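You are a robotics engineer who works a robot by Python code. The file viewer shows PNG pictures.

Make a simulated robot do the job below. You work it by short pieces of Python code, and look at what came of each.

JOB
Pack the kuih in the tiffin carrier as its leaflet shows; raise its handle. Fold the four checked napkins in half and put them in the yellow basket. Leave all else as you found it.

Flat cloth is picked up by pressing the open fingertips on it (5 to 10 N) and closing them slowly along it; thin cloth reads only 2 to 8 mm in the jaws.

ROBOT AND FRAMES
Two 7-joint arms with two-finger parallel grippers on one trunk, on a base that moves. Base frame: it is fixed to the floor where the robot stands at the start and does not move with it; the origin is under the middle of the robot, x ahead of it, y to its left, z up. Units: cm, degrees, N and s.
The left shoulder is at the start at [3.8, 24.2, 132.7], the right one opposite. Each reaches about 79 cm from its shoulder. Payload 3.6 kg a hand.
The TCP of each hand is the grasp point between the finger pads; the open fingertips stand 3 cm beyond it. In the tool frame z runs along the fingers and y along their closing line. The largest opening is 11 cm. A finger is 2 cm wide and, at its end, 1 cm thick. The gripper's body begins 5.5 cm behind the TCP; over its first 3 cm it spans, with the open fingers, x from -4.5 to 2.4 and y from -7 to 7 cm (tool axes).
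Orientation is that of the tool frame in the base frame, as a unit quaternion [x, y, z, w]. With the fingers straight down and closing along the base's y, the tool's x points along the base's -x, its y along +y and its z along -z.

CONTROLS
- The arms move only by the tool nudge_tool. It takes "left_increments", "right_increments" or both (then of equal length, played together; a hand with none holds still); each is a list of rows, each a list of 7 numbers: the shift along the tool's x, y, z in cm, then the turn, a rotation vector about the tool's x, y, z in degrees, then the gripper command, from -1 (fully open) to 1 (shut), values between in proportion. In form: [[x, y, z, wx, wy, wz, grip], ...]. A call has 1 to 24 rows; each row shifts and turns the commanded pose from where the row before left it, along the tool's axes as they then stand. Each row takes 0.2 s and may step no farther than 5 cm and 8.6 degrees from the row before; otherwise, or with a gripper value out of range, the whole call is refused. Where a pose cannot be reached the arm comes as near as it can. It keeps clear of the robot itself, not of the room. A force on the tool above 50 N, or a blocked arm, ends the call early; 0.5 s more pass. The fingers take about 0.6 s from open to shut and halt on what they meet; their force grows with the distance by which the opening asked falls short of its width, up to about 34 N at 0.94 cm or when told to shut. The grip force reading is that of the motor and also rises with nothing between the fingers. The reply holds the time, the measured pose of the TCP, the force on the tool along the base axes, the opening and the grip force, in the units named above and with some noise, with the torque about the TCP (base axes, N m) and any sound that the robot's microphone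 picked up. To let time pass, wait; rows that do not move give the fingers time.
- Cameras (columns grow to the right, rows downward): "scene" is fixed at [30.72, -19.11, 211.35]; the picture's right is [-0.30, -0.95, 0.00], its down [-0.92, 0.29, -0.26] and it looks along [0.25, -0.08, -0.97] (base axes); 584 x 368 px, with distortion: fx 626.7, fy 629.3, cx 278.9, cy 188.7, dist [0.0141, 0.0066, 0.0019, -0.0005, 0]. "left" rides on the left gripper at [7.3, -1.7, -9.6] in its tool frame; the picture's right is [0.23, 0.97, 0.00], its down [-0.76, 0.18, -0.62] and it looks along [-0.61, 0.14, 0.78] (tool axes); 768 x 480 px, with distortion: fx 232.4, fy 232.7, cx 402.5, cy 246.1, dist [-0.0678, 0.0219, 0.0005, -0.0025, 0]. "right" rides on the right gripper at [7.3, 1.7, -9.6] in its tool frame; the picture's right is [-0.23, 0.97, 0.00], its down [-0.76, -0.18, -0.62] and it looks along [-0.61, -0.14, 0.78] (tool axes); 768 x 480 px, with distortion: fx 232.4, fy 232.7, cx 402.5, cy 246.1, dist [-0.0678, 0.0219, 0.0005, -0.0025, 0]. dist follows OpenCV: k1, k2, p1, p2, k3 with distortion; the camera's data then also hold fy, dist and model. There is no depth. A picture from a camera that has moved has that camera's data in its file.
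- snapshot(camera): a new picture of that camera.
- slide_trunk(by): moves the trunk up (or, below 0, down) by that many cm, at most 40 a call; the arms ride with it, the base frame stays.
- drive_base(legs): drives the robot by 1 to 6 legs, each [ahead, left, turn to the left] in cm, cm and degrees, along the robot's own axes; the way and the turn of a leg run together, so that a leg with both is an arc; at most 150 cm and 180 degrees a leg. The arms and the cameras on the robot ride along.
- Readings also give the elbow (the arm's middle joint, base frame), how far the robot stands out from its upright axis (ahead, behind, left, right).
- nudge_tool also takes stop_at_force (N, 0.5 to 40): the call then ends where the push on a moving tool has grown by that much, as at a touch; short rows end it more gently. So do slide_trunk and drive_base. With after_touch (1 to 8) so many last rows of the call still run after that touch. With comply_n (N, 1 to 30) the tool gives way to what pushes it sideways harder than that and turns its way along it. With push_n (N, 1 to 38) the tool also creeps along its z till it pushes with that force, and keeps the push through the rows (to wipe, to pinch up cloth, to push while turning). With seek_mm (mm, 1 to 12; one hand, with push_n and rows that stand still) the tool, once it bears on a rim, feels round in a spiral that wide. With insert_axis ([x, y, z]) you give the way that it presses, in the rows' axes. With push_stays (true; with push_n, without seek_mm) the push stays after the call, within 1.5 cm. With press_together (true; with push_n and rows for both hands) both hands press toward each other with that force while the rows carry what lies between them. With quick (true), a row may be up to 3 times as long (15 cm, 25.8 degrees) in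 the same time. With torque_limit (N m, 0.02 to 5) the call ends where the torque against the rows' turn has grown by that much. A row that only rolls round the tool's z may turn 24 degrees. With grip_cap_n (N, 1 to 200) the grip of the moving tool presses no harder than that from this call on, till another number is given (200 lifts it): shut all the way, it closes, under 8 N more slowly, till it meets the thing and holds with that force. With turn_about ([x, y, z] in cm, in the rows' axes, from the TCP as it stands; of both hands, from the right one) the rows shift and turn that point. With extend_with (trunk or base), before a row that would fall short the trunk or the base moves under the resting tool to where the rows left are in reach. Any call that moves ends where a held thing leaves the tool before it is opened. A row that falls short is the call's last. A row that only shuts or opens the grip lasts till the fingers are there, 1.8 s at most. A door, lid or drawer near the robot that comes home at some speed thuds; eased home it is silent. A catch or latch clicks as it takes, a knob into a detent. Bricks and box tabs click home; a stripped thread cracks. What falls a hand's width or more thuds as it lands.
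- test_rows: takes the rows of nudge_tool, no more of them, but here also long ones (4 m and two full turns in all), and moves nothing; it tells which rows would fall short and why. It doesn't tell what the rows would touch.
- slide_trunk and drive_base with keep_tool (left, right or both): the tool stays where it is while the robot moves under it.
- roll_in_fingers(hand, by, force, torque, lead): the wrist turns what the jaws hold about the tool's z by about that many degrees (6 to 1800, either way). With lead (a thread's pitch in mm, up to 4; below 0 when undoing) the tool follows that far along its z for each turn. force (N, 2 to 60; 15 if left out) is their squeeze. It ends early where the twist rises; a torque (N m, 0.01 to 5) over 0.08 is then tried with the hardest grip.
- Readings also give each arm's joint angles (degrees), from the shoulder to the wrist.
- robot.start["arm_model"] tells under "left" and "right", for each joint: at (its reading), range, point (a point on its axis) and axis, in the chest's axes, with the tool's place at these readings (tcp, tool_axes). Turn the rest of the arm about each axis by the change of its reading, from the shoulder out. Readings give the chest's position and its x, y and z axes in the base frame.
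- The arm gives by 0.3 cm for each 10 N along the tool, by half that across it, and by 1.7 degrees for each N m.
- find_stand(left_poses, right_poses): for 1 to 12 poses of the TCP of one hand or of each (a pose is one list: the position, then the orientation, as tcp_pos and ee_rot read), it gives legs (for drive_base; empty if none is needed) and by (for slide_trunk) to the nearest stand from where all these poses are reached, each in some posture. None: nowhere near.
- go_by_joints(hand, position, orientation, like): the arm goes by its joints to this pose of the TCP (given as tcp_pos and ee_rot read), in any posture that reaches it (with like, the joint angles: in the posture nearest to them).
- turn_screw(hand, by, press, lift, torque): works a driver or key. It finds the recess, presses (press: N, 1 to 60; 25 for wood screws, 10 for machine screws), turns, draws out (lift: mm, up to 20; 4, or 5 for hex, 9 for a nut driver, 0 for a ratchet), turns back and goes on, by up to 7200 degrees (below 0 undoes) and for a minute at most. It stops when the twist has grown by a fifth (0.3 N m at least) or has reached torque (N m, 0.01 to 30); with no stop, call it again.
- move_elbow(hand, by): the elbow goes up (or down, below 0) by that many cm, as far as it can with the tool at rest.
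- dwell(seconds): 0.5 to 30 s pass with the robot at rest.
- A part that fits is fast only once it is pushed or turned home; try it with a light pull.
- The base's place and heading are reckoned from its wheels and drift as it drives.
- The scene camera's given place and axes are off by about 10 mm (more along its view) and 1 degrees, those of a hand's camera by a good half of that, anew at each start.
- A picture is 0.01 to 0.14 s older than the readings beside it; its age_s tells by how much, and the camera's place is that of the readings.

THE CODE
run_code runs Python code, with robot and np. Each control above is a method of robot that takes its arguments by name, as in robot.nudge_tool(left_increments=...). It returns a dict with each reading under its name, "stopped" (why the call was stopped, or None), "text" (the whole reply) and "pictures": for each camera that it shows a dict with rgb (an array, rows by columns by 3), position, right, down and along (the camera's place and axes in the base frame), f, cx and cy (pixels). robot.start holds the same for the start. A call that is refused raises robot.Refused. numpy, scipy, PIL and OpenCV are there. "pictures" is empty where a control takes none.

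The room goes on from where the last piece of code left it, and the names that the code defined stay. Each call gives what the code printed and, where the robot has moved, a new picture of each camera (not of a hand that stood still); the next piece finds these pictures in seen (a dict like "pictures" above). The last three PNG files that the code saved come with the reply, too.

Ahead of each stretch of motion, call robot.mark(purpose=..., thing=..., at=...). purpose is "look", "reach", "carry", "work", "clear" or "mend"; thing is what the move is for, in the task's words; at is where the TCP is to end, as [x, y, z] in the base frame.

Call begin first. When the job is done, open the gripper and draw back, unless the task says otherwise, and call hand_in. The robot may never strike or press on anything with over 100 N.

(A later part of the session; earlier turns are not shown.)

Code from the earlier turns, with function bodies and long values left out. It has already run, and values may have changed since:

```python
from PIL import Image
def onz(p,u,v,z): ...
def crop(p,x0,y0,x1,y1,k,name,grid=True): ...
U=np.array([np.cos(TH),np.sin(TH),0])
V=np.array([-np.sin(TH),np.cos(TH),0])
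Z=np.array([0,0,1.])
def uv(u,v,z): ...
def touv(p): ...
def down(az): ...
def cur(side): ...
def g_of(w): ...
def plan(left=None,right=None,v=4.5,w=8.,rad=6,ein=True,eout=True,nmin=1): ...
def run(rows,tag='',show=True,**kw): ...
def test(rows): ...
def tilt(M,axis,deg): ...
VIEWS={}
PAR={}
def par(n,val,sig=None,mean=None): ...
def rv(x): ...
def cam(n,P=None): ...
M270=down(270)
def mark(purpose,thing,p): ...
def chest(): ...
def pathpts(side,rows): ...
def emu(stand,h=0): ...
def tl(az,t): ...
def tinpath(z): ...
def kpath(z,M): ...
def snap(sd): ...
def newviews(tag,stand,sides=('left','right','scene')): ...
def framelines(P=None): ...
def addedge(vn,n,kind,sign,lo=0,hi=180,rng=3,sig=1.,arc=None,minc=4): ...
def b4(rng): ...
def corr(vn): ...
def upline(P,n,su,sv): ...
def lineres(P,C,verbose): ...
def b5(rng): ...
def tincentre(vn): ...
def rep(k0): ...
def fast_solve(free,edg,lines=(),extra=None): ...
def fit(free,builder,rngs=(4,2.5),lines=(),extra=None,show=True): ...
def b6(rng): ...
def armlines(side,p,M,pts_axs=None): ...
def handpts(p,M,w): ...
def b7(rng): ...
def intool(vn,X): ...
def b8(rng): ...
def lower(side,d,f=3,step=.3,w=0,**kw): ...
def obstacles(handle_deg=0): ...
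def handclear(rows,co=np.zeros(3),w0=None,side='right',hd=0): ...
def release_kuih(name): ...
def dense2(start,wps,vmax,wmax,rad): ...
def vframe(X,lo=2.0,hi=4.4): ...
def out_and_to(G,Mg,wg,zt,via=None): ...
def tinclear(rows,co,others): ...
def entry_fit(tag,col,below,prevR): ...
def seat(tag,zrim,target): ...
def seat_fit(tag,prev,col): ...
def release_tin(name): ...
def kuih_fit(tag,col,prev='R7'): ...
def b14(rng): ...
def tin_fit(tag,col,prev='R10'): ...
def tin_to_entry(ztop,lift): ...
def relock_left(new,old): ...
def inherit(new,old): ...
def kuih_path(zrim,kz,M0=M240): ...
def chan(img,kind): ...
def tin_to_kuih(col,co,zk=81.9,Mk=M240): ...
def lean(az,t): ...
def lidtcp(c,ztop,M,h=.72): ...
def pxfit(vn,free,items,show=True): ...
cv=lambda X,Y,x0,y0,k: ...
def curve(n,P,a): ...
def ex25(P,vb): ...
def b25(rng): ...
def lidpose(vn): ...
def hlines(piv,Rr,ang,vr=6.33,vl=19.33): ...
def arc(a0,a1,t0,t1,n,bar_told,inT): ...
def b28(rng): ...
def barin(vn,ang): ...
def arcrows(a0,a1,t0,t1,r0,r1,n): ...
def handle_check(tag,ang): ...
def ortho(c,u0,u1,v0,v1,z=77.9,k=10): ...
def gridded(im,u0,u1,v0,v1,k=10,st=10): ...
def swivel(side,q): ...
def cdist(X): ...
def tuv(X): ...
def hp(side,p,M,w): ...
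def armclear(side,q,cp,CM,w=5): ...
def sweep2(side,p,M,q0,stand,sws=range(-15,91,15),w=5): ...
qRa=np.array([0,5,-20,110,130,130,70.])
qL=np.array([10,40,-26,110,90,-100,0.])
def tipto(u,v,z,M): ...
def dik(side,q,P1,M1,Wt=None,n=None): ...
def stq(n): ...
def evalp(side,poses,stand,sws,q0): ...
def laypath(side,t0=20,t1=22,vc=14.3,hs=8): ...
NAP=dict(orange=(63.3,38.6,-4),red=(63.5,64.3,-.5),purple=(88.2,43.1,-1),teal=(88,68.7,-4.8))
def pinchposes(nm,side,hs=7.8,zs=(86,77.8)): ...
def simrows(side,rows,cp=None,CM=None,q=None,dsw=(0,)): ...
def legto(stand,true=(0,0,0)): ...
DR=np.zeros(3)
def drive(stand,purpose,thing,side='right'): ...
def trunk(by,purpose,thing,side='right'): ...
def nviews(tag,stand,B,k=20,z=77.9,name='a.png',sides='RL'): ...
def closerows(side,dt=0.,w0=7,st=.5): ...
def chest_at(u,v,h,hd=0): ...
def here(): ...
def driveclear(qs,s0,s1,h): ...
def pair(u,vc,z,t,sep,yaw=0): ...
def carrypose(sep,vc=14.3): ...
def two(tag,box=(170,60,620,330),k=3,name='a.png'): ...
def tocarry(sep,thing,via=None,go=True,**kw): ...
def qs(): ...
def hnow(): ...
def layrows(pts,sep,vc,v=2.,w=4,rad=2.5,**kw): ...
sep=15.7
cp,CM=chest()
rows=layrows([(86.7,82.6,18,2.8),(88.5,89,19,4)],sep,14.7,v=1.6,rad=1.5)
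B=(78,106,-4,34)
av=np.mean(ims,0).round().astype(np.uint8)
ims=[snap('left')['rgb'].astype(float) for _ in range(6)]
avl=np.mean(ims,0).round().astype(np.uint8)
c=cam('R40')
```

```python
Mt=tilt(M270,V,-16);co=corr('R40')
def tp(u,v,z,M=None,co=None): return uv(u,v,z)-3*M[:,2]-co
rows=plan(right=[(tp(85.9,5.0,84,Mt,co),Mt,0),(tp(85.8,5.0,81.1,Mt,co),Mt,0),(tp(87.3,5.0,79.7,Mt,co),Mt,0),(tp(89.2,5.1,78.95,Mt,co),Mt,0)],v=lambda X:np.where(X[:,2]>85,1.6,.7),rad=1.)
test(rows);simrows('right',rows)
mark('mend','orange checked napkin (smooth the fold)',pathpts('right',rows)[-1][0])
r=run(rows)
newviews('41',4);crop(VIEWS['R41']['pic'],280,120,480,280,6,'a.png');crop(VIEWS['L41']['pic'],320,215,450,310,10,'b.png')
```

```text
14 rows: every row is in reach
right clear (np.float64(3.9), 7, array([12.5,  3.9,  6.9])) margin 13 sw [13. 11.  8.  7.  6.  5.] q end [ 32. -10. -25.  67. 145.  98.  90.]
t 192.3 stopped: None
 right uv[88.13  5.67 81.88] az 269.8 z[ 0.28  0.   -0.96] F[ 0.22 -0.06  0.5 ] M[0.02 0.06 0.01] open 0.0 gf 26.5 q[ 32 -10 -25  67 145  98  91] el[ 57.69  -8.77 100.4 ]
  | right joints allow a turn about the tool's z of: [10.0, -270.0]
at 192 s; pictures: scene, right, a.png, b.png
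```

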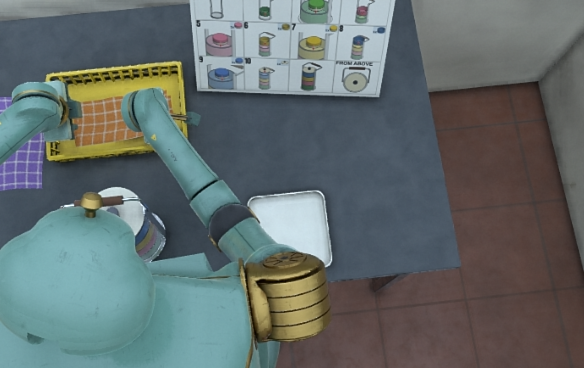

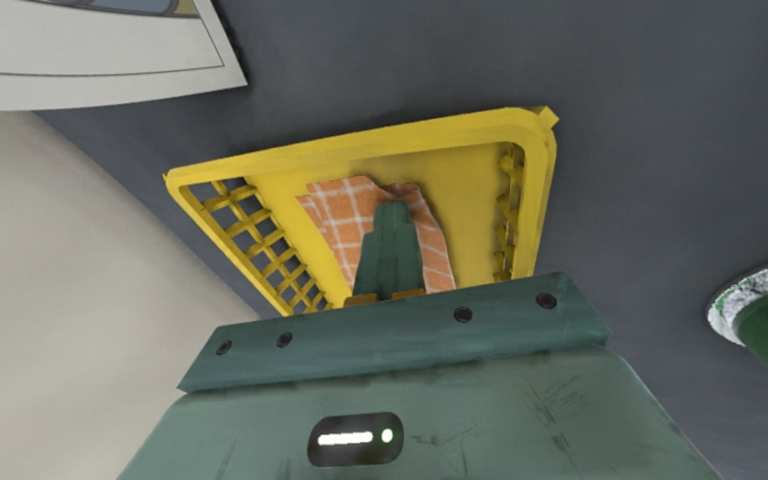

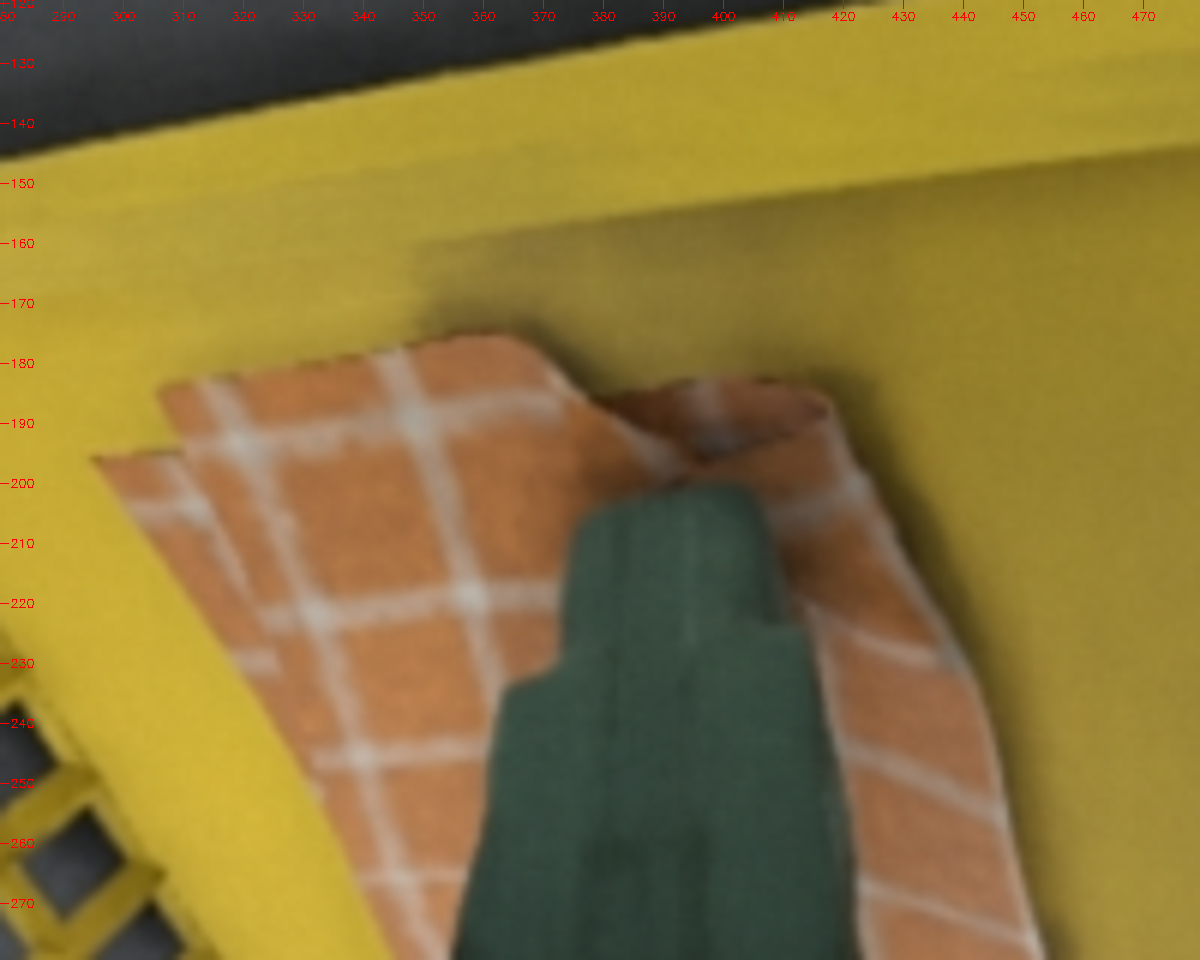

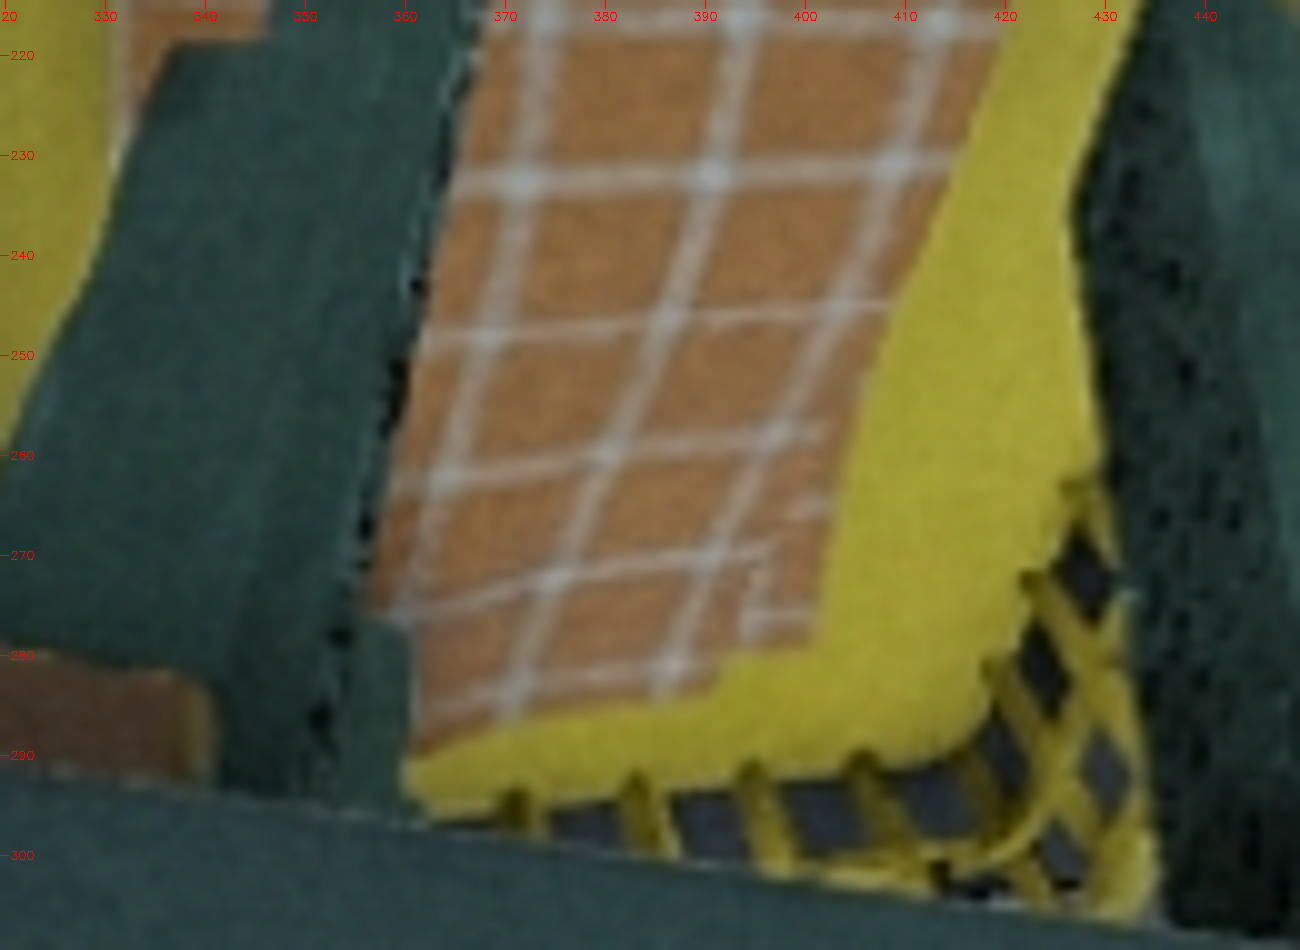

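```python
W0=5.5
def up_rows(first=None):
    CPb=pair(101-DR[0],14.3-DR[1],115,20,16);wp={}
    for sd in('left','right'):
        p,M=cur(sd);wp[sd]=[]
        if first and sd in first: wp[sd]+=[(p+d,M,w) for d,w in first[sd]]
        wp[sd].append((CPb[sd][0],CPb[sd][1],W0))
    return plan(**wp,v=lambda X:np.where(X[:,2]>85,4.,1.6),w=5,rad=2.5)
rows=up_rows({'right':[(4*Z,0.)]});test(rows);simrows('right',rows);simrows('left',rows)
mark('clear','orange checked napkin',pathpts('right',rows)[-1][0])
r=run(rows)
newviews('42',4)
B=(78,106,-4,34)
Image.fromarray(np.hstack([gridded(ortho(cam(n),*B,z=78.4,k=20),*B,k=20,st=5) for n in('R42','S42')])).save('b.png')
SR=(21,58,3);NAP['red']=(63.6,64.1,0)
print('R',evalp('right',pinchposes('red','right',8.1),(21,58,-6,3),(0,10,20),qRa),'\nL',evalp('left',pinchposes('red','left',8.1),(21,58,-6,3),(35,50,65),qL))
print(driveclear(qs(),here(),SR,hnow()))
```

```text
13 rows: every row is in reach
right clear (np.float64(4.8), 0, array([10.4,  4.8,  9.7])) margin 11 sw [ 6.  7. 11. 17. 21. 24. 25. 24.] q end [ 82. -12. -25.  49. 145. 134.  71.]
left clear (np.float64(10.4), 0, array([17.8, 10.4, 10.8])) margin 33 sw [62. 61. 61. 60. 60. 59. 58. 58.] q end [  89.   10.  -55.   57.   94. -121.  -15.]
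t 195.7 stopped: None
 left uv[ 99.95  22.69 117.81] az 89.6 z[ 0.34 -0.   -0.94] F[-0.12  0.08 -0.4 ] M[ 0.01 -0.03 -0.02] open 5.42 gf 0.1 q[  89   10  -55   57   94 -121  -15] el[ 70.44  36.66 124.91]
 right uv[100.07   6.92 117.82] az 270.2 z[ 0.34 -0.   -0.94] F[-0.12  0.08  0.5 ] M[0.01 0.01 0.  ] open 5.6 gf 0.1 q[ 82 -12 -25  48 145 133  71] el[ 71.71  -6.8  122.59]
  | left joints allow a turn about the tool's z of: [150.0, -190.0]
  | right joints allow a turn about the tool's z of: [110.0, -250.0]
R D 50.2 sw0 cl 26.3 mg 11; sw10 cl 23.0 mg 14; sw20 cl 19.7 mg 10 
L D 48.3 sw35 cl 48.0 mg 24; sw50 cl 48.0 mg 37; sw65 cl 48.0 mg 47
{'left': (17.1, 0.0, array([17.1, 19.1, 30.7]), array([ 70.,  36., 125.])), 'right': (8.2, 0.53, array([ 8.2,  8.9, 26.5]), array([ 64.,  20., 123.]))}
at 196 s; pictures: scene, right, left, b.png
```

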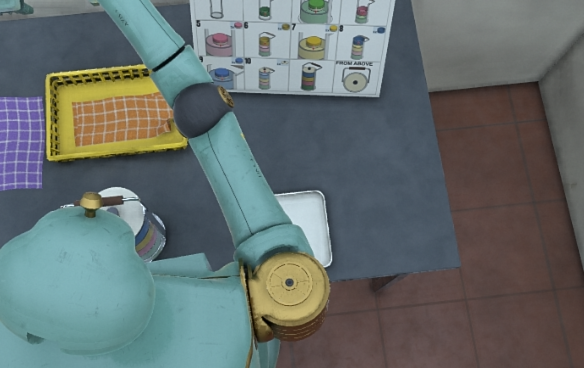

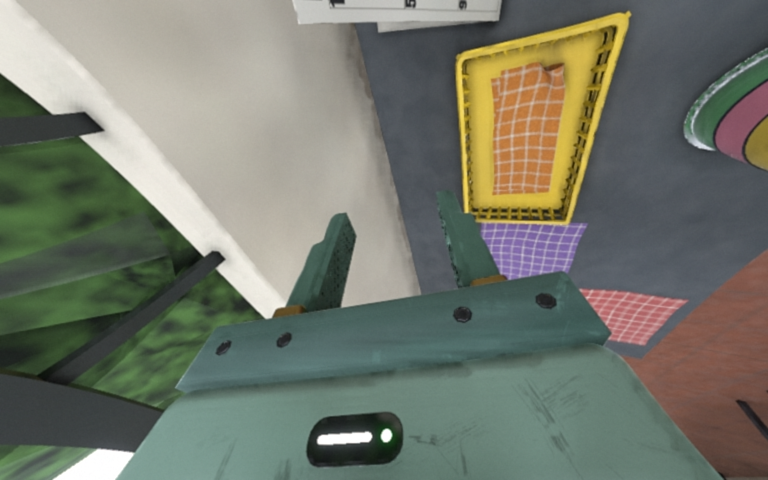

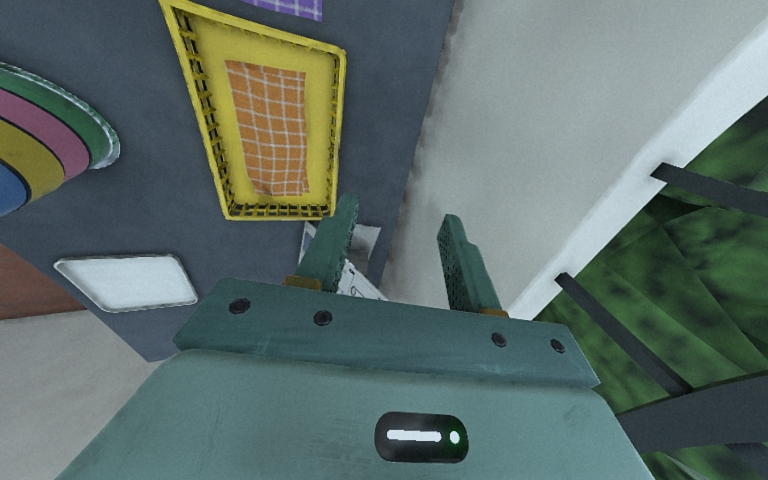

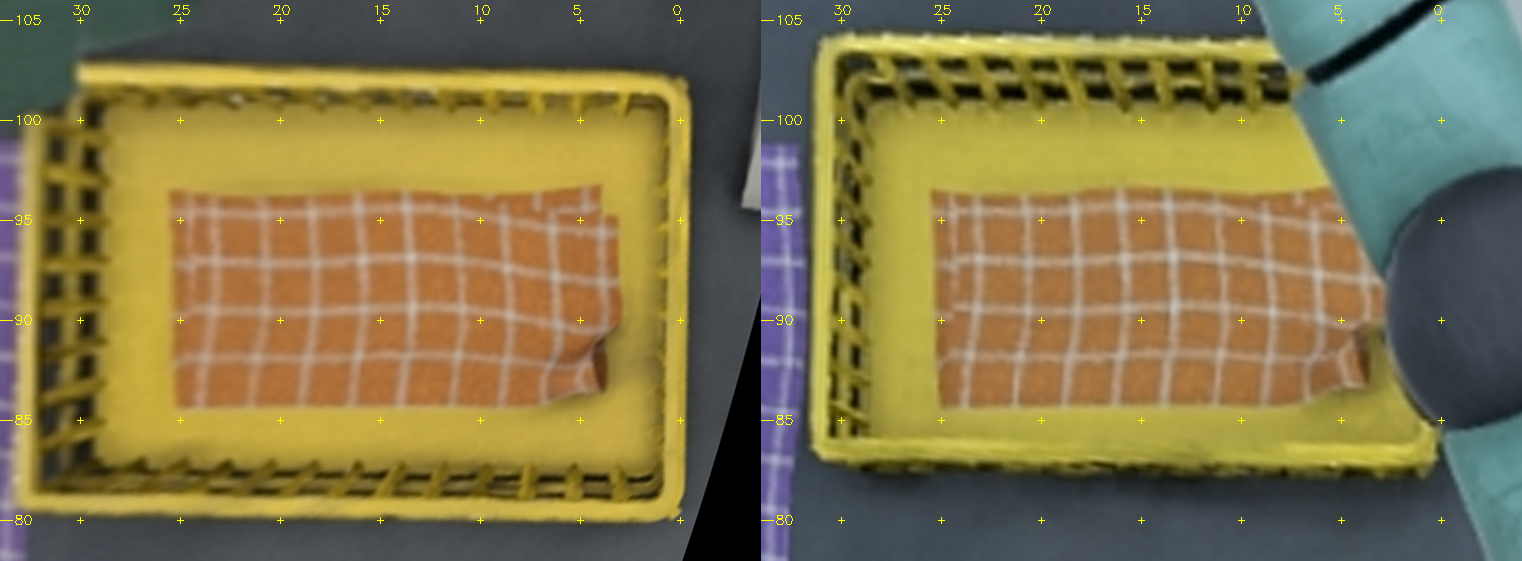

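```python
r=drive(SR,'reach','red checked napkin')
def pre_rows(pR,pL,az,z=86.5):
    wp={}
    for sd,(u,v),a in(('right',pR,270),('left',pL,90)):
        wp[sd]=[(uv(u-DR[0],v-DR[1],z),down(a+az),W0)]
    return plan(**wp,v=4.,w=5)
rows=pre_rows((63.5,56.0),(63.6,72.2),0.)
test(rows);simrows('right',rows);simrows('left',rows)
```

```text
leg [-11.8, 51.3, 0.0]
t 199.7 stopped: None
 left uv[ 84.71  74.17 117.81] az 90.5 z[ 0.34  0.   -0.94] F[ 0.14  0.33 -0.2 ] M[-0.03 -0.01 -0.03] open 5.42 gf 0.1 q[  89   10  -55   57   94 -121  -15] el[ 55.    87.75 124.91]
 right uv[ 85.    58.41 117.79] az 271.0 z[ 0.34  0.   -0.94] F[0.55 0.31 0.5 ] M[-0.01  0.11 -0.01] open 5.6 gf 0.1 q[ 82 -12 -25  48 145 134  71] el[ 56.9   44.19 122.5 ]
base [20.83 58.2   0.  ] 3.799999999999999
12 rows: every row is in reach
right clear (np.float64(16.5), 5, array([16.5, 17.2, 29.7])) margin 11 sw [24. 27. 30. 29. 26. 21. 17. 17.] q end [ 29.  -1. -36.  88. 141. 139.  79.]
left clear (np.float64(48.5), 12, array([69.7, 48.5, 48.5])) margin 33 sw [58. 59. 61. 62. 63. 62. 62. 62.] q end [  50.   25.  -67.   92.   87. -112.    1.]
at 200 s; pictures: scene, right, left
```

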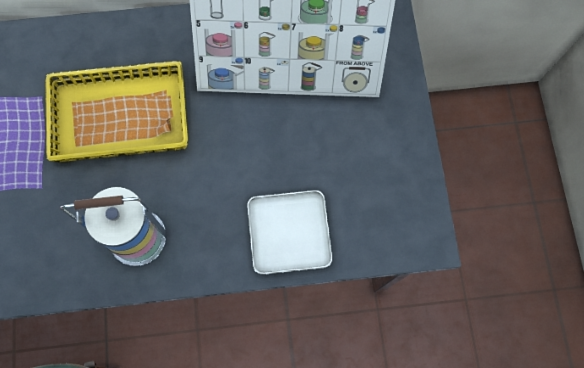

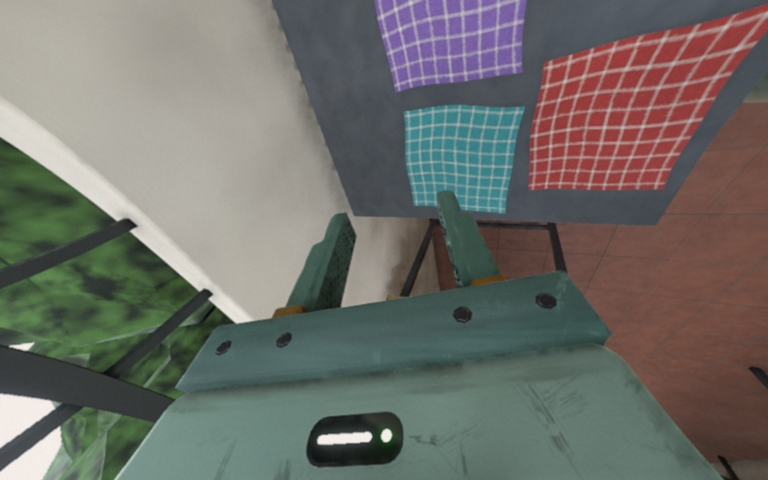

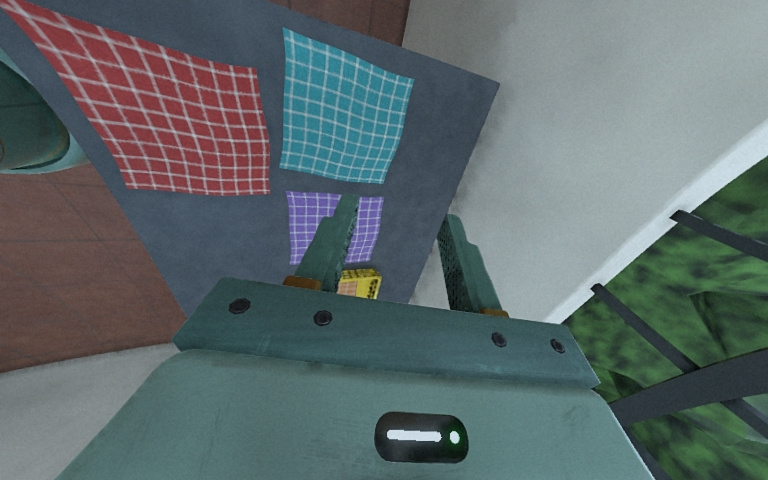

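```python
par('d5',PAR['d4'],[1,1,1]);newviews('43',5)
B=(46,104,40,86)
Image.fromarray(np.hstack([gridded(ortho(cam(n),*B,k=16),*B,k=16,st=5) for n in('R43','L43')])).save('a.png')
print(touv(corr('R43')),touv(corr('L43')))
```

```text
[ 0.28 -0.5   0.  ] [ 0.43 -0.46 -0.15]
at 200 s; pictures: a.png
```

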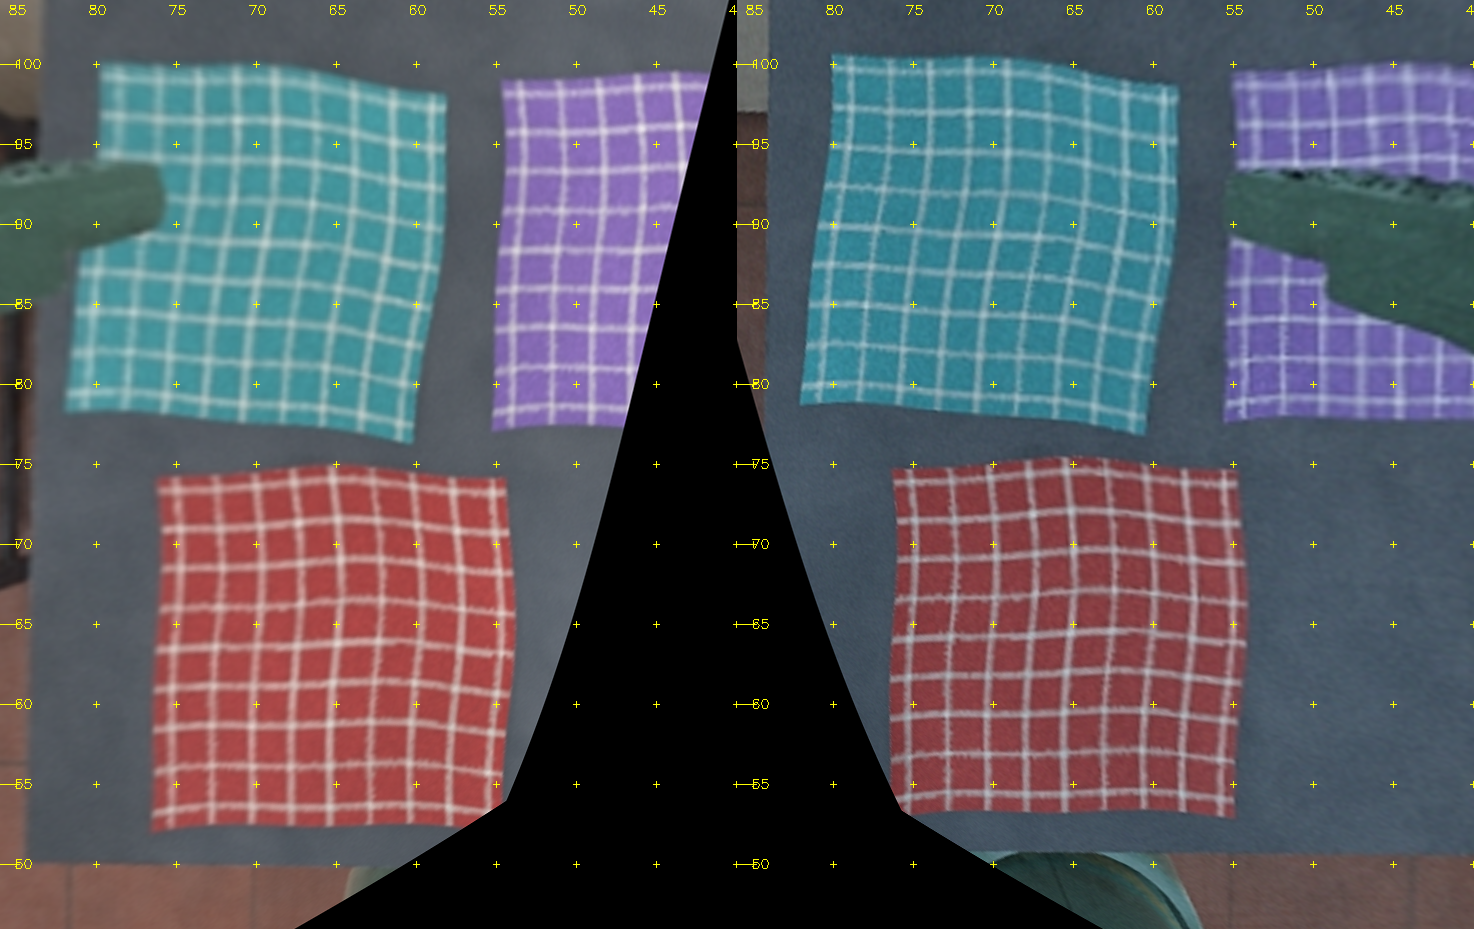

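```python
def shiftd(k,du,dv):
    PAR[k]=PAR[k]+np.r_[(du*U+dv*V)[:2],0]
shiftd('d5',-.1,-.8);DR[:]=[0.1,-1.3,-0.1]
rows=pre_rows((63.3,56.1),(63.45,72.4),0.,z=85.5)
mark('reach','red checked napkin',pathpts('right',rows)[-1][0])
r=run(rows)
nviews('44',5,(47,79,48,82),k=24)
```

```text
t 202.6 stopped: None
 left uv[63.32 73.58 85.55] az 90.1 z[ 0. -0. -1.] F[ 0.2   0.04 -0.1 ] M[-0.    0.01 -0.02] open 5.42 gf 0.0 q[  49   26  -67   92   85 -110   -1] el[ 44.31  95.42 106.19]
 right uv[63.14 57.36 85.53] az 270.3 z[ 0.  0. -1.] F[0.59 0.12 0.2 ] M[-0.01  0.09  0.  ] open 5.6 gf 0.0 q[ 28  -3 -36  87 140 136  80] el[41.44 38.89 98.78]
  | left joints allow a turn about the tool's z of: [170.0, -170.0]
  | right joints allow a turn about the tool's z of: [30.0, -270.0]
at 203 s; pictures: scene, right, left, a.png
```

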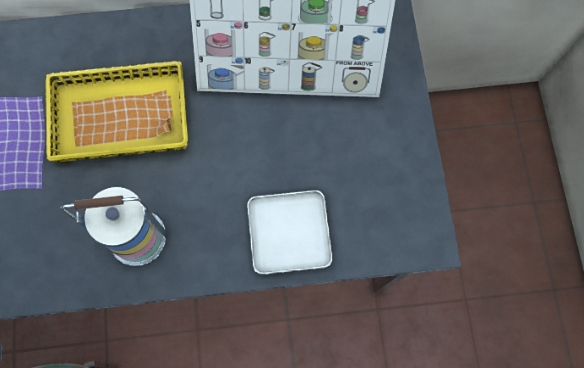

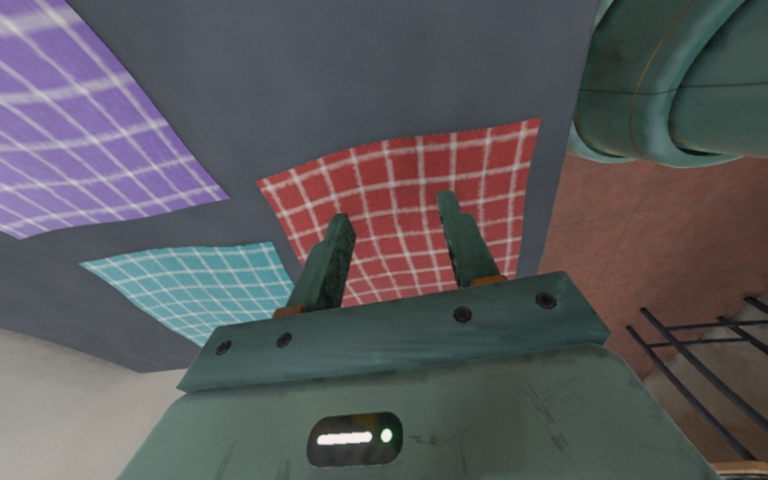

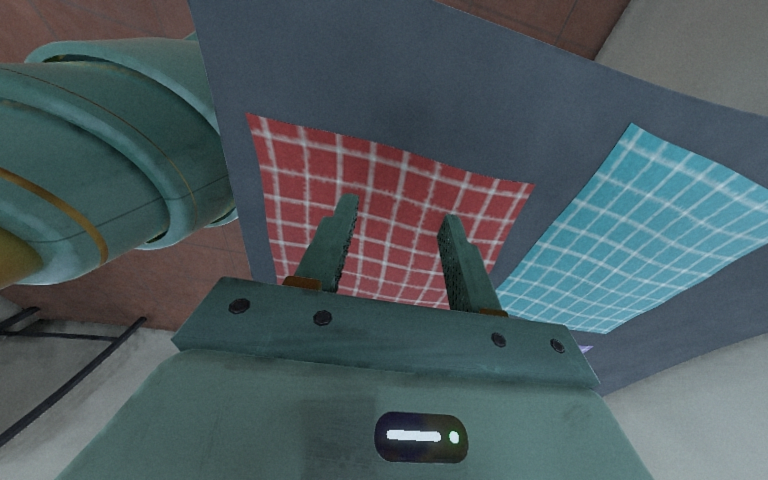

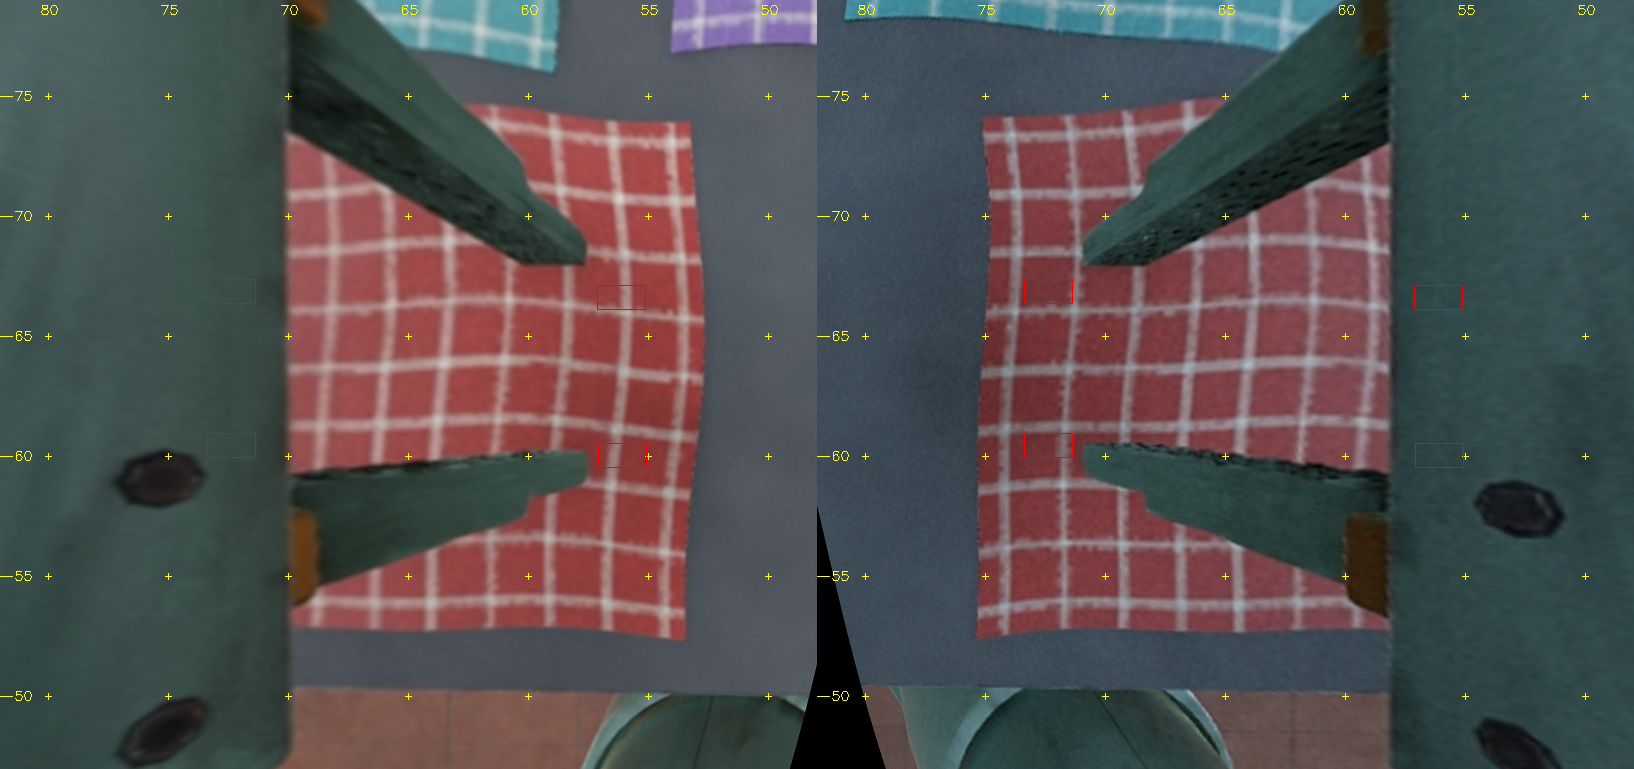

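```python
def touch(dR,dL,thing,zR=81.2,zL=81.4,az=0,tR=.35,tL=0.):
    wp={}
    for sd,d,z,a,t in(('right',dR,zR,270,tR),('left',dL,zL,90,tL)):
        p=cur(sd)[0]+d[0]*U+d[1]*V;p[2]=z;wp[sd]=[(p,tilt(down(a+az),V,t),W0)]
    rows=plan(**wp,v=1.6,w=6);mark('reach',thing,wp['right'][0][0]-.3*Z)
    return run(rows)
def pinch(thing,n0=4,f=7):
    ws=[W0]*n0+list(np.arange(W0-.4,.8,-.4))+[0,0,0]
    rows=[[.01*(-1)**i if i>=n0 else 0,0,0,0,0,0,g_of(w)] for i,w in enumerate(ws)]
    mark('work',thing,cur('right')[0]-.3*Z)
    return run({'left':rows,'right':rows},push_n=f)
r=touch((-.03,-.1),(-.25,0),'red checked napkin')
r=pinch('red checked napkin')
nviews('45',5,(47,79,48,82),k=24,z=77.95,name='b.png');two('45',(190,100,600,290),3)
```

```text
t 204.5 stopped: None
 left uv[63.09 73.68 81.33] az 90.1 z[ 0. -0. -1.] F[ 0.12 -0.08 -0.1 ] M[ 0.02  0.01 -0.01] open 5.42 gf 0.1 q[  45   25  -67   87   78 -103   -7] el[ 43.29  94.41 104.7 ]
 right uv[63.09 57.33 81.13] az 269.8 z[-0.01  0.   -1.  ] F[-0.25  0.26  0.4 ] M[-0.03 -0.03  0.  ] open 5.6 gf 0.1 q[ 24  -7 -31  79 141 124  83] el[39.56 40.59 98.29]
  | left joints allow a turn about the tool's z of: [160.0, -200.0]
  | right joints allow a turn about the tool's z of: [10.0, -270.0]
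t 207.2 stopped: stopped in row 8 (left hand): the held thing left the tool; the commanded pose is now the measured one
 left uv[63.15 73.69 81.16] az 89.8 z[ 0.01 -0.   -1.  ] F[ 0.57 -0.3   1.1 ] M[-0.03  0.04 -0.01] open 3.86 gf 0.2 q[  45   24  -67   86   78 -102   -8] el[ 43.29  94.41 104.7 ]
 right uv[63.12 57.42 80.86] az 269.8 z[-0.01 -0.   -1.  ] F[-0.43  0.12  1.3 ] M[-0.02  0.01 -0.01] open 3.92 gf 0.1 q[ 24  -8 -30  78 141 123  83] el[39.52 40.86 98.29]
  | left joints allow a turn about the tool's z of: [160.0, -200.0]
  | right joints allow a turn about the tool's z of: [0.0, -270.0]
  | stopped in row 8 (left hand): the held thing left the tool; the commanded pose is now the measured one
at 207 s; pictures: scene, right, left, b.png, a.png
```

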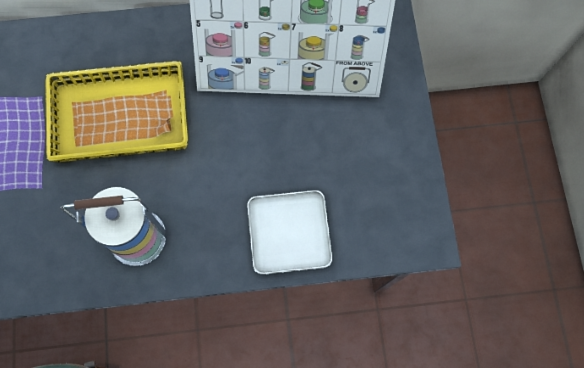

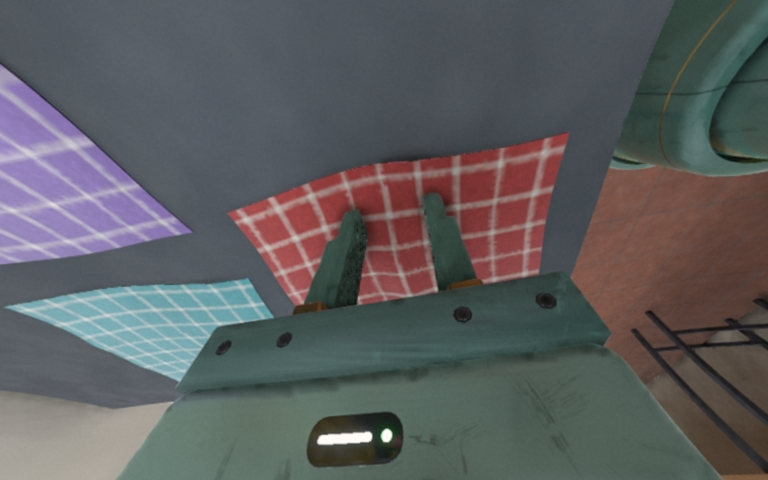

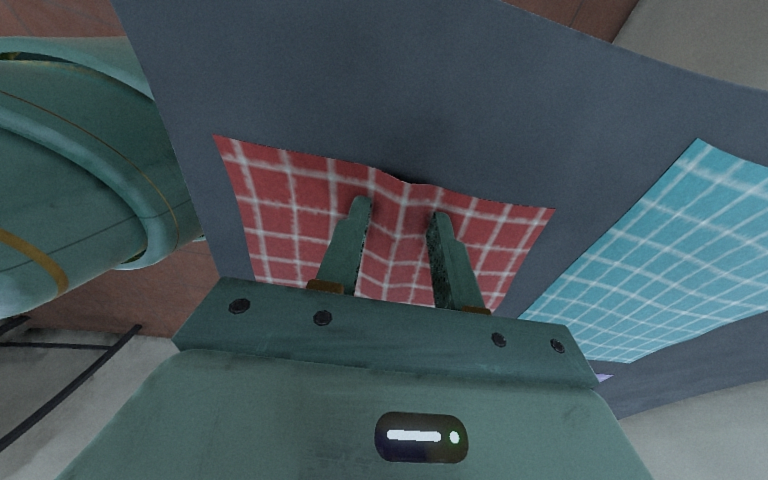

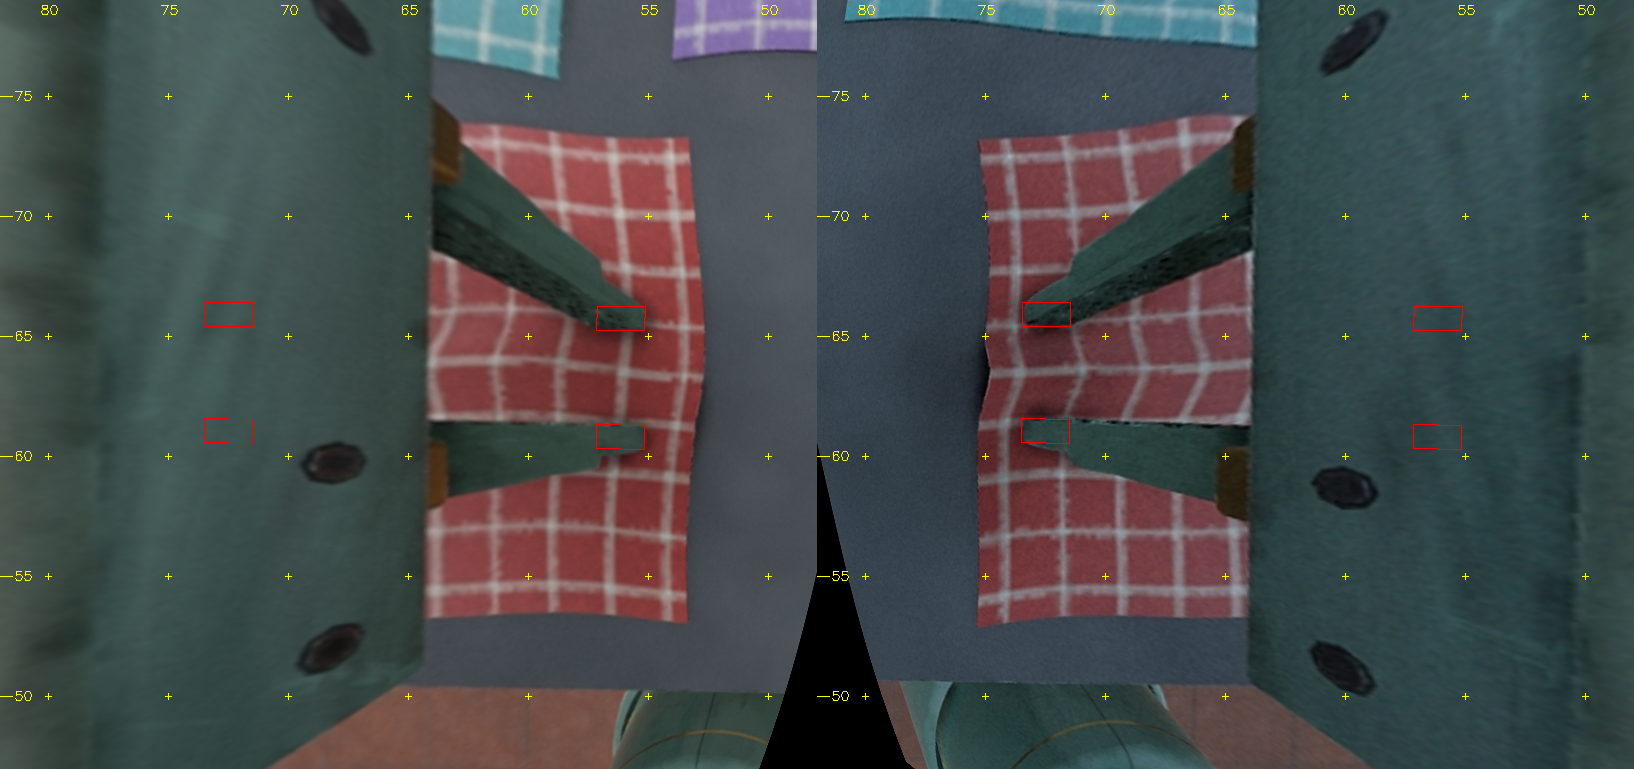

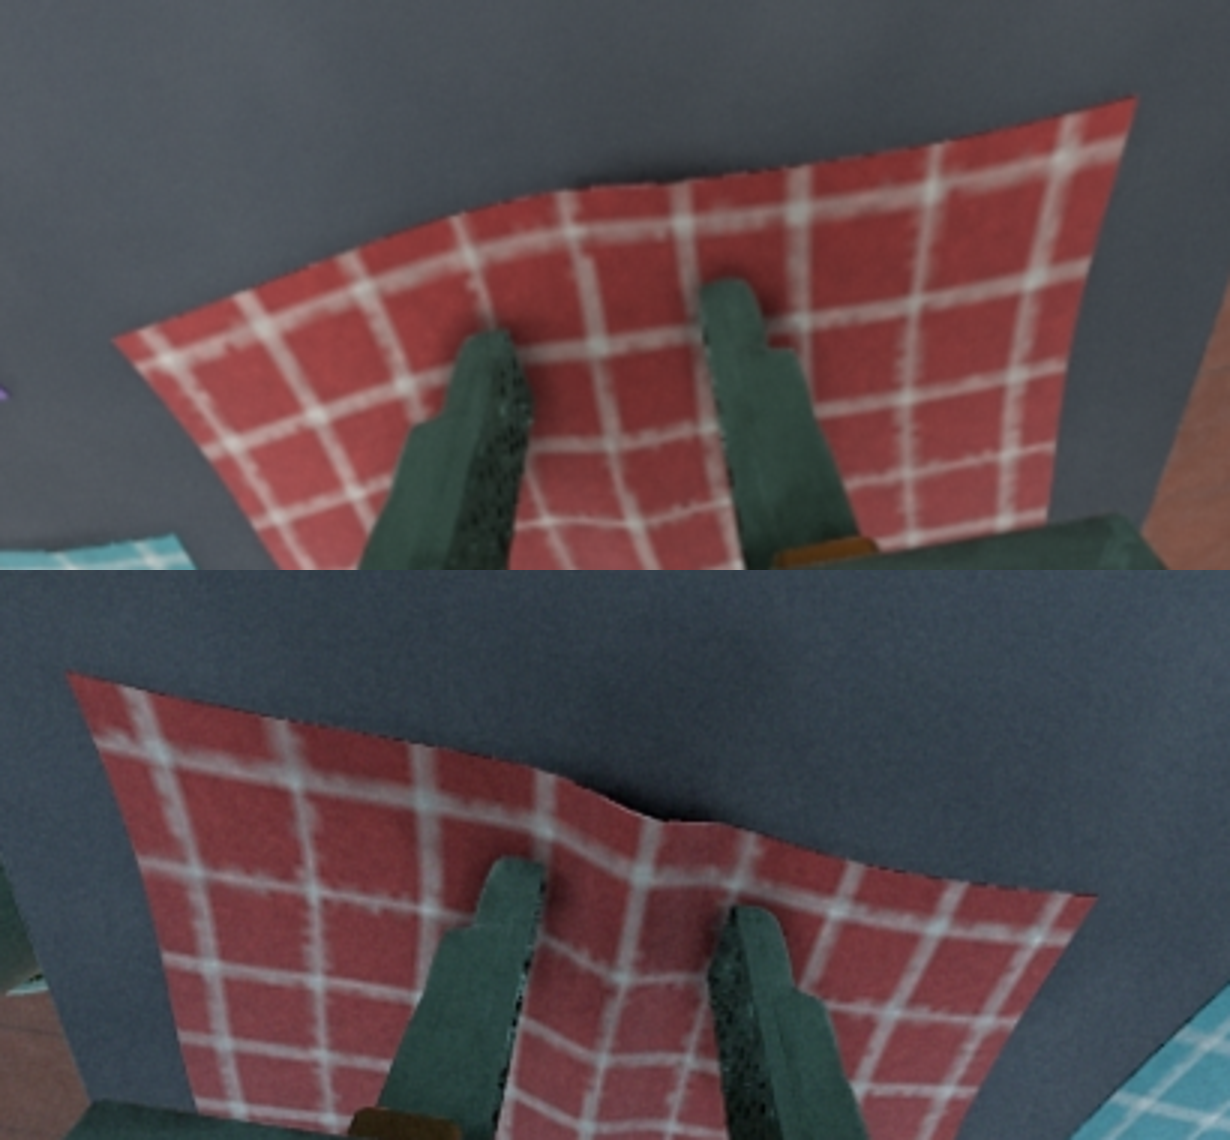

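```python
def pinch(thing,ws,w0,n0=3,f=7):
    rows=[[0,0,0,0,0,0,g_of(w)] for w in [w0]*n0+list(ws)]
    mark('work',thing,cur('right')[0])
    return run({'left':rows,'right':rows},push_n=f)
r=pinch('red checked napkin',[3.2,2.4,1.6,0],3.9,n0=2)
nviews('46',5,(47,79,48,82),k=24,z=77.95,name='b.png');two('46',(190,100,600,290),3)
```

```text
t 209.1 stopped: None
 left uv[63.15 73.6  81.14] az 89.8 z[ 0.01 -0.   -1.  ] F[-1.22 -1.06  8.3 ] M[-0.04  0.09  0.01] open 0.2 gf 30.4 q[  45   24  -67   86   78 -102   -8] el[ 43.3   94.3  104.71]
 right uv[63.15 57.47 80.85] az 269.8 z[-0.  0. -1.] F[-0.53  2.14  7.1 ] M[ 0.03  0.03 -0.01] open 0.2 gf 22.6 q[ 24  -8 -30  78 141 122  83] el[39.4  41.03 98.32]
  | left joints allow a turn about the tool's z of: [160.0, -200.0]
  | right joints allow a turn about the tool's z of: [0.0, -270.0]
at 209 s; pictures: scene, right, left, b.png, a.png
```

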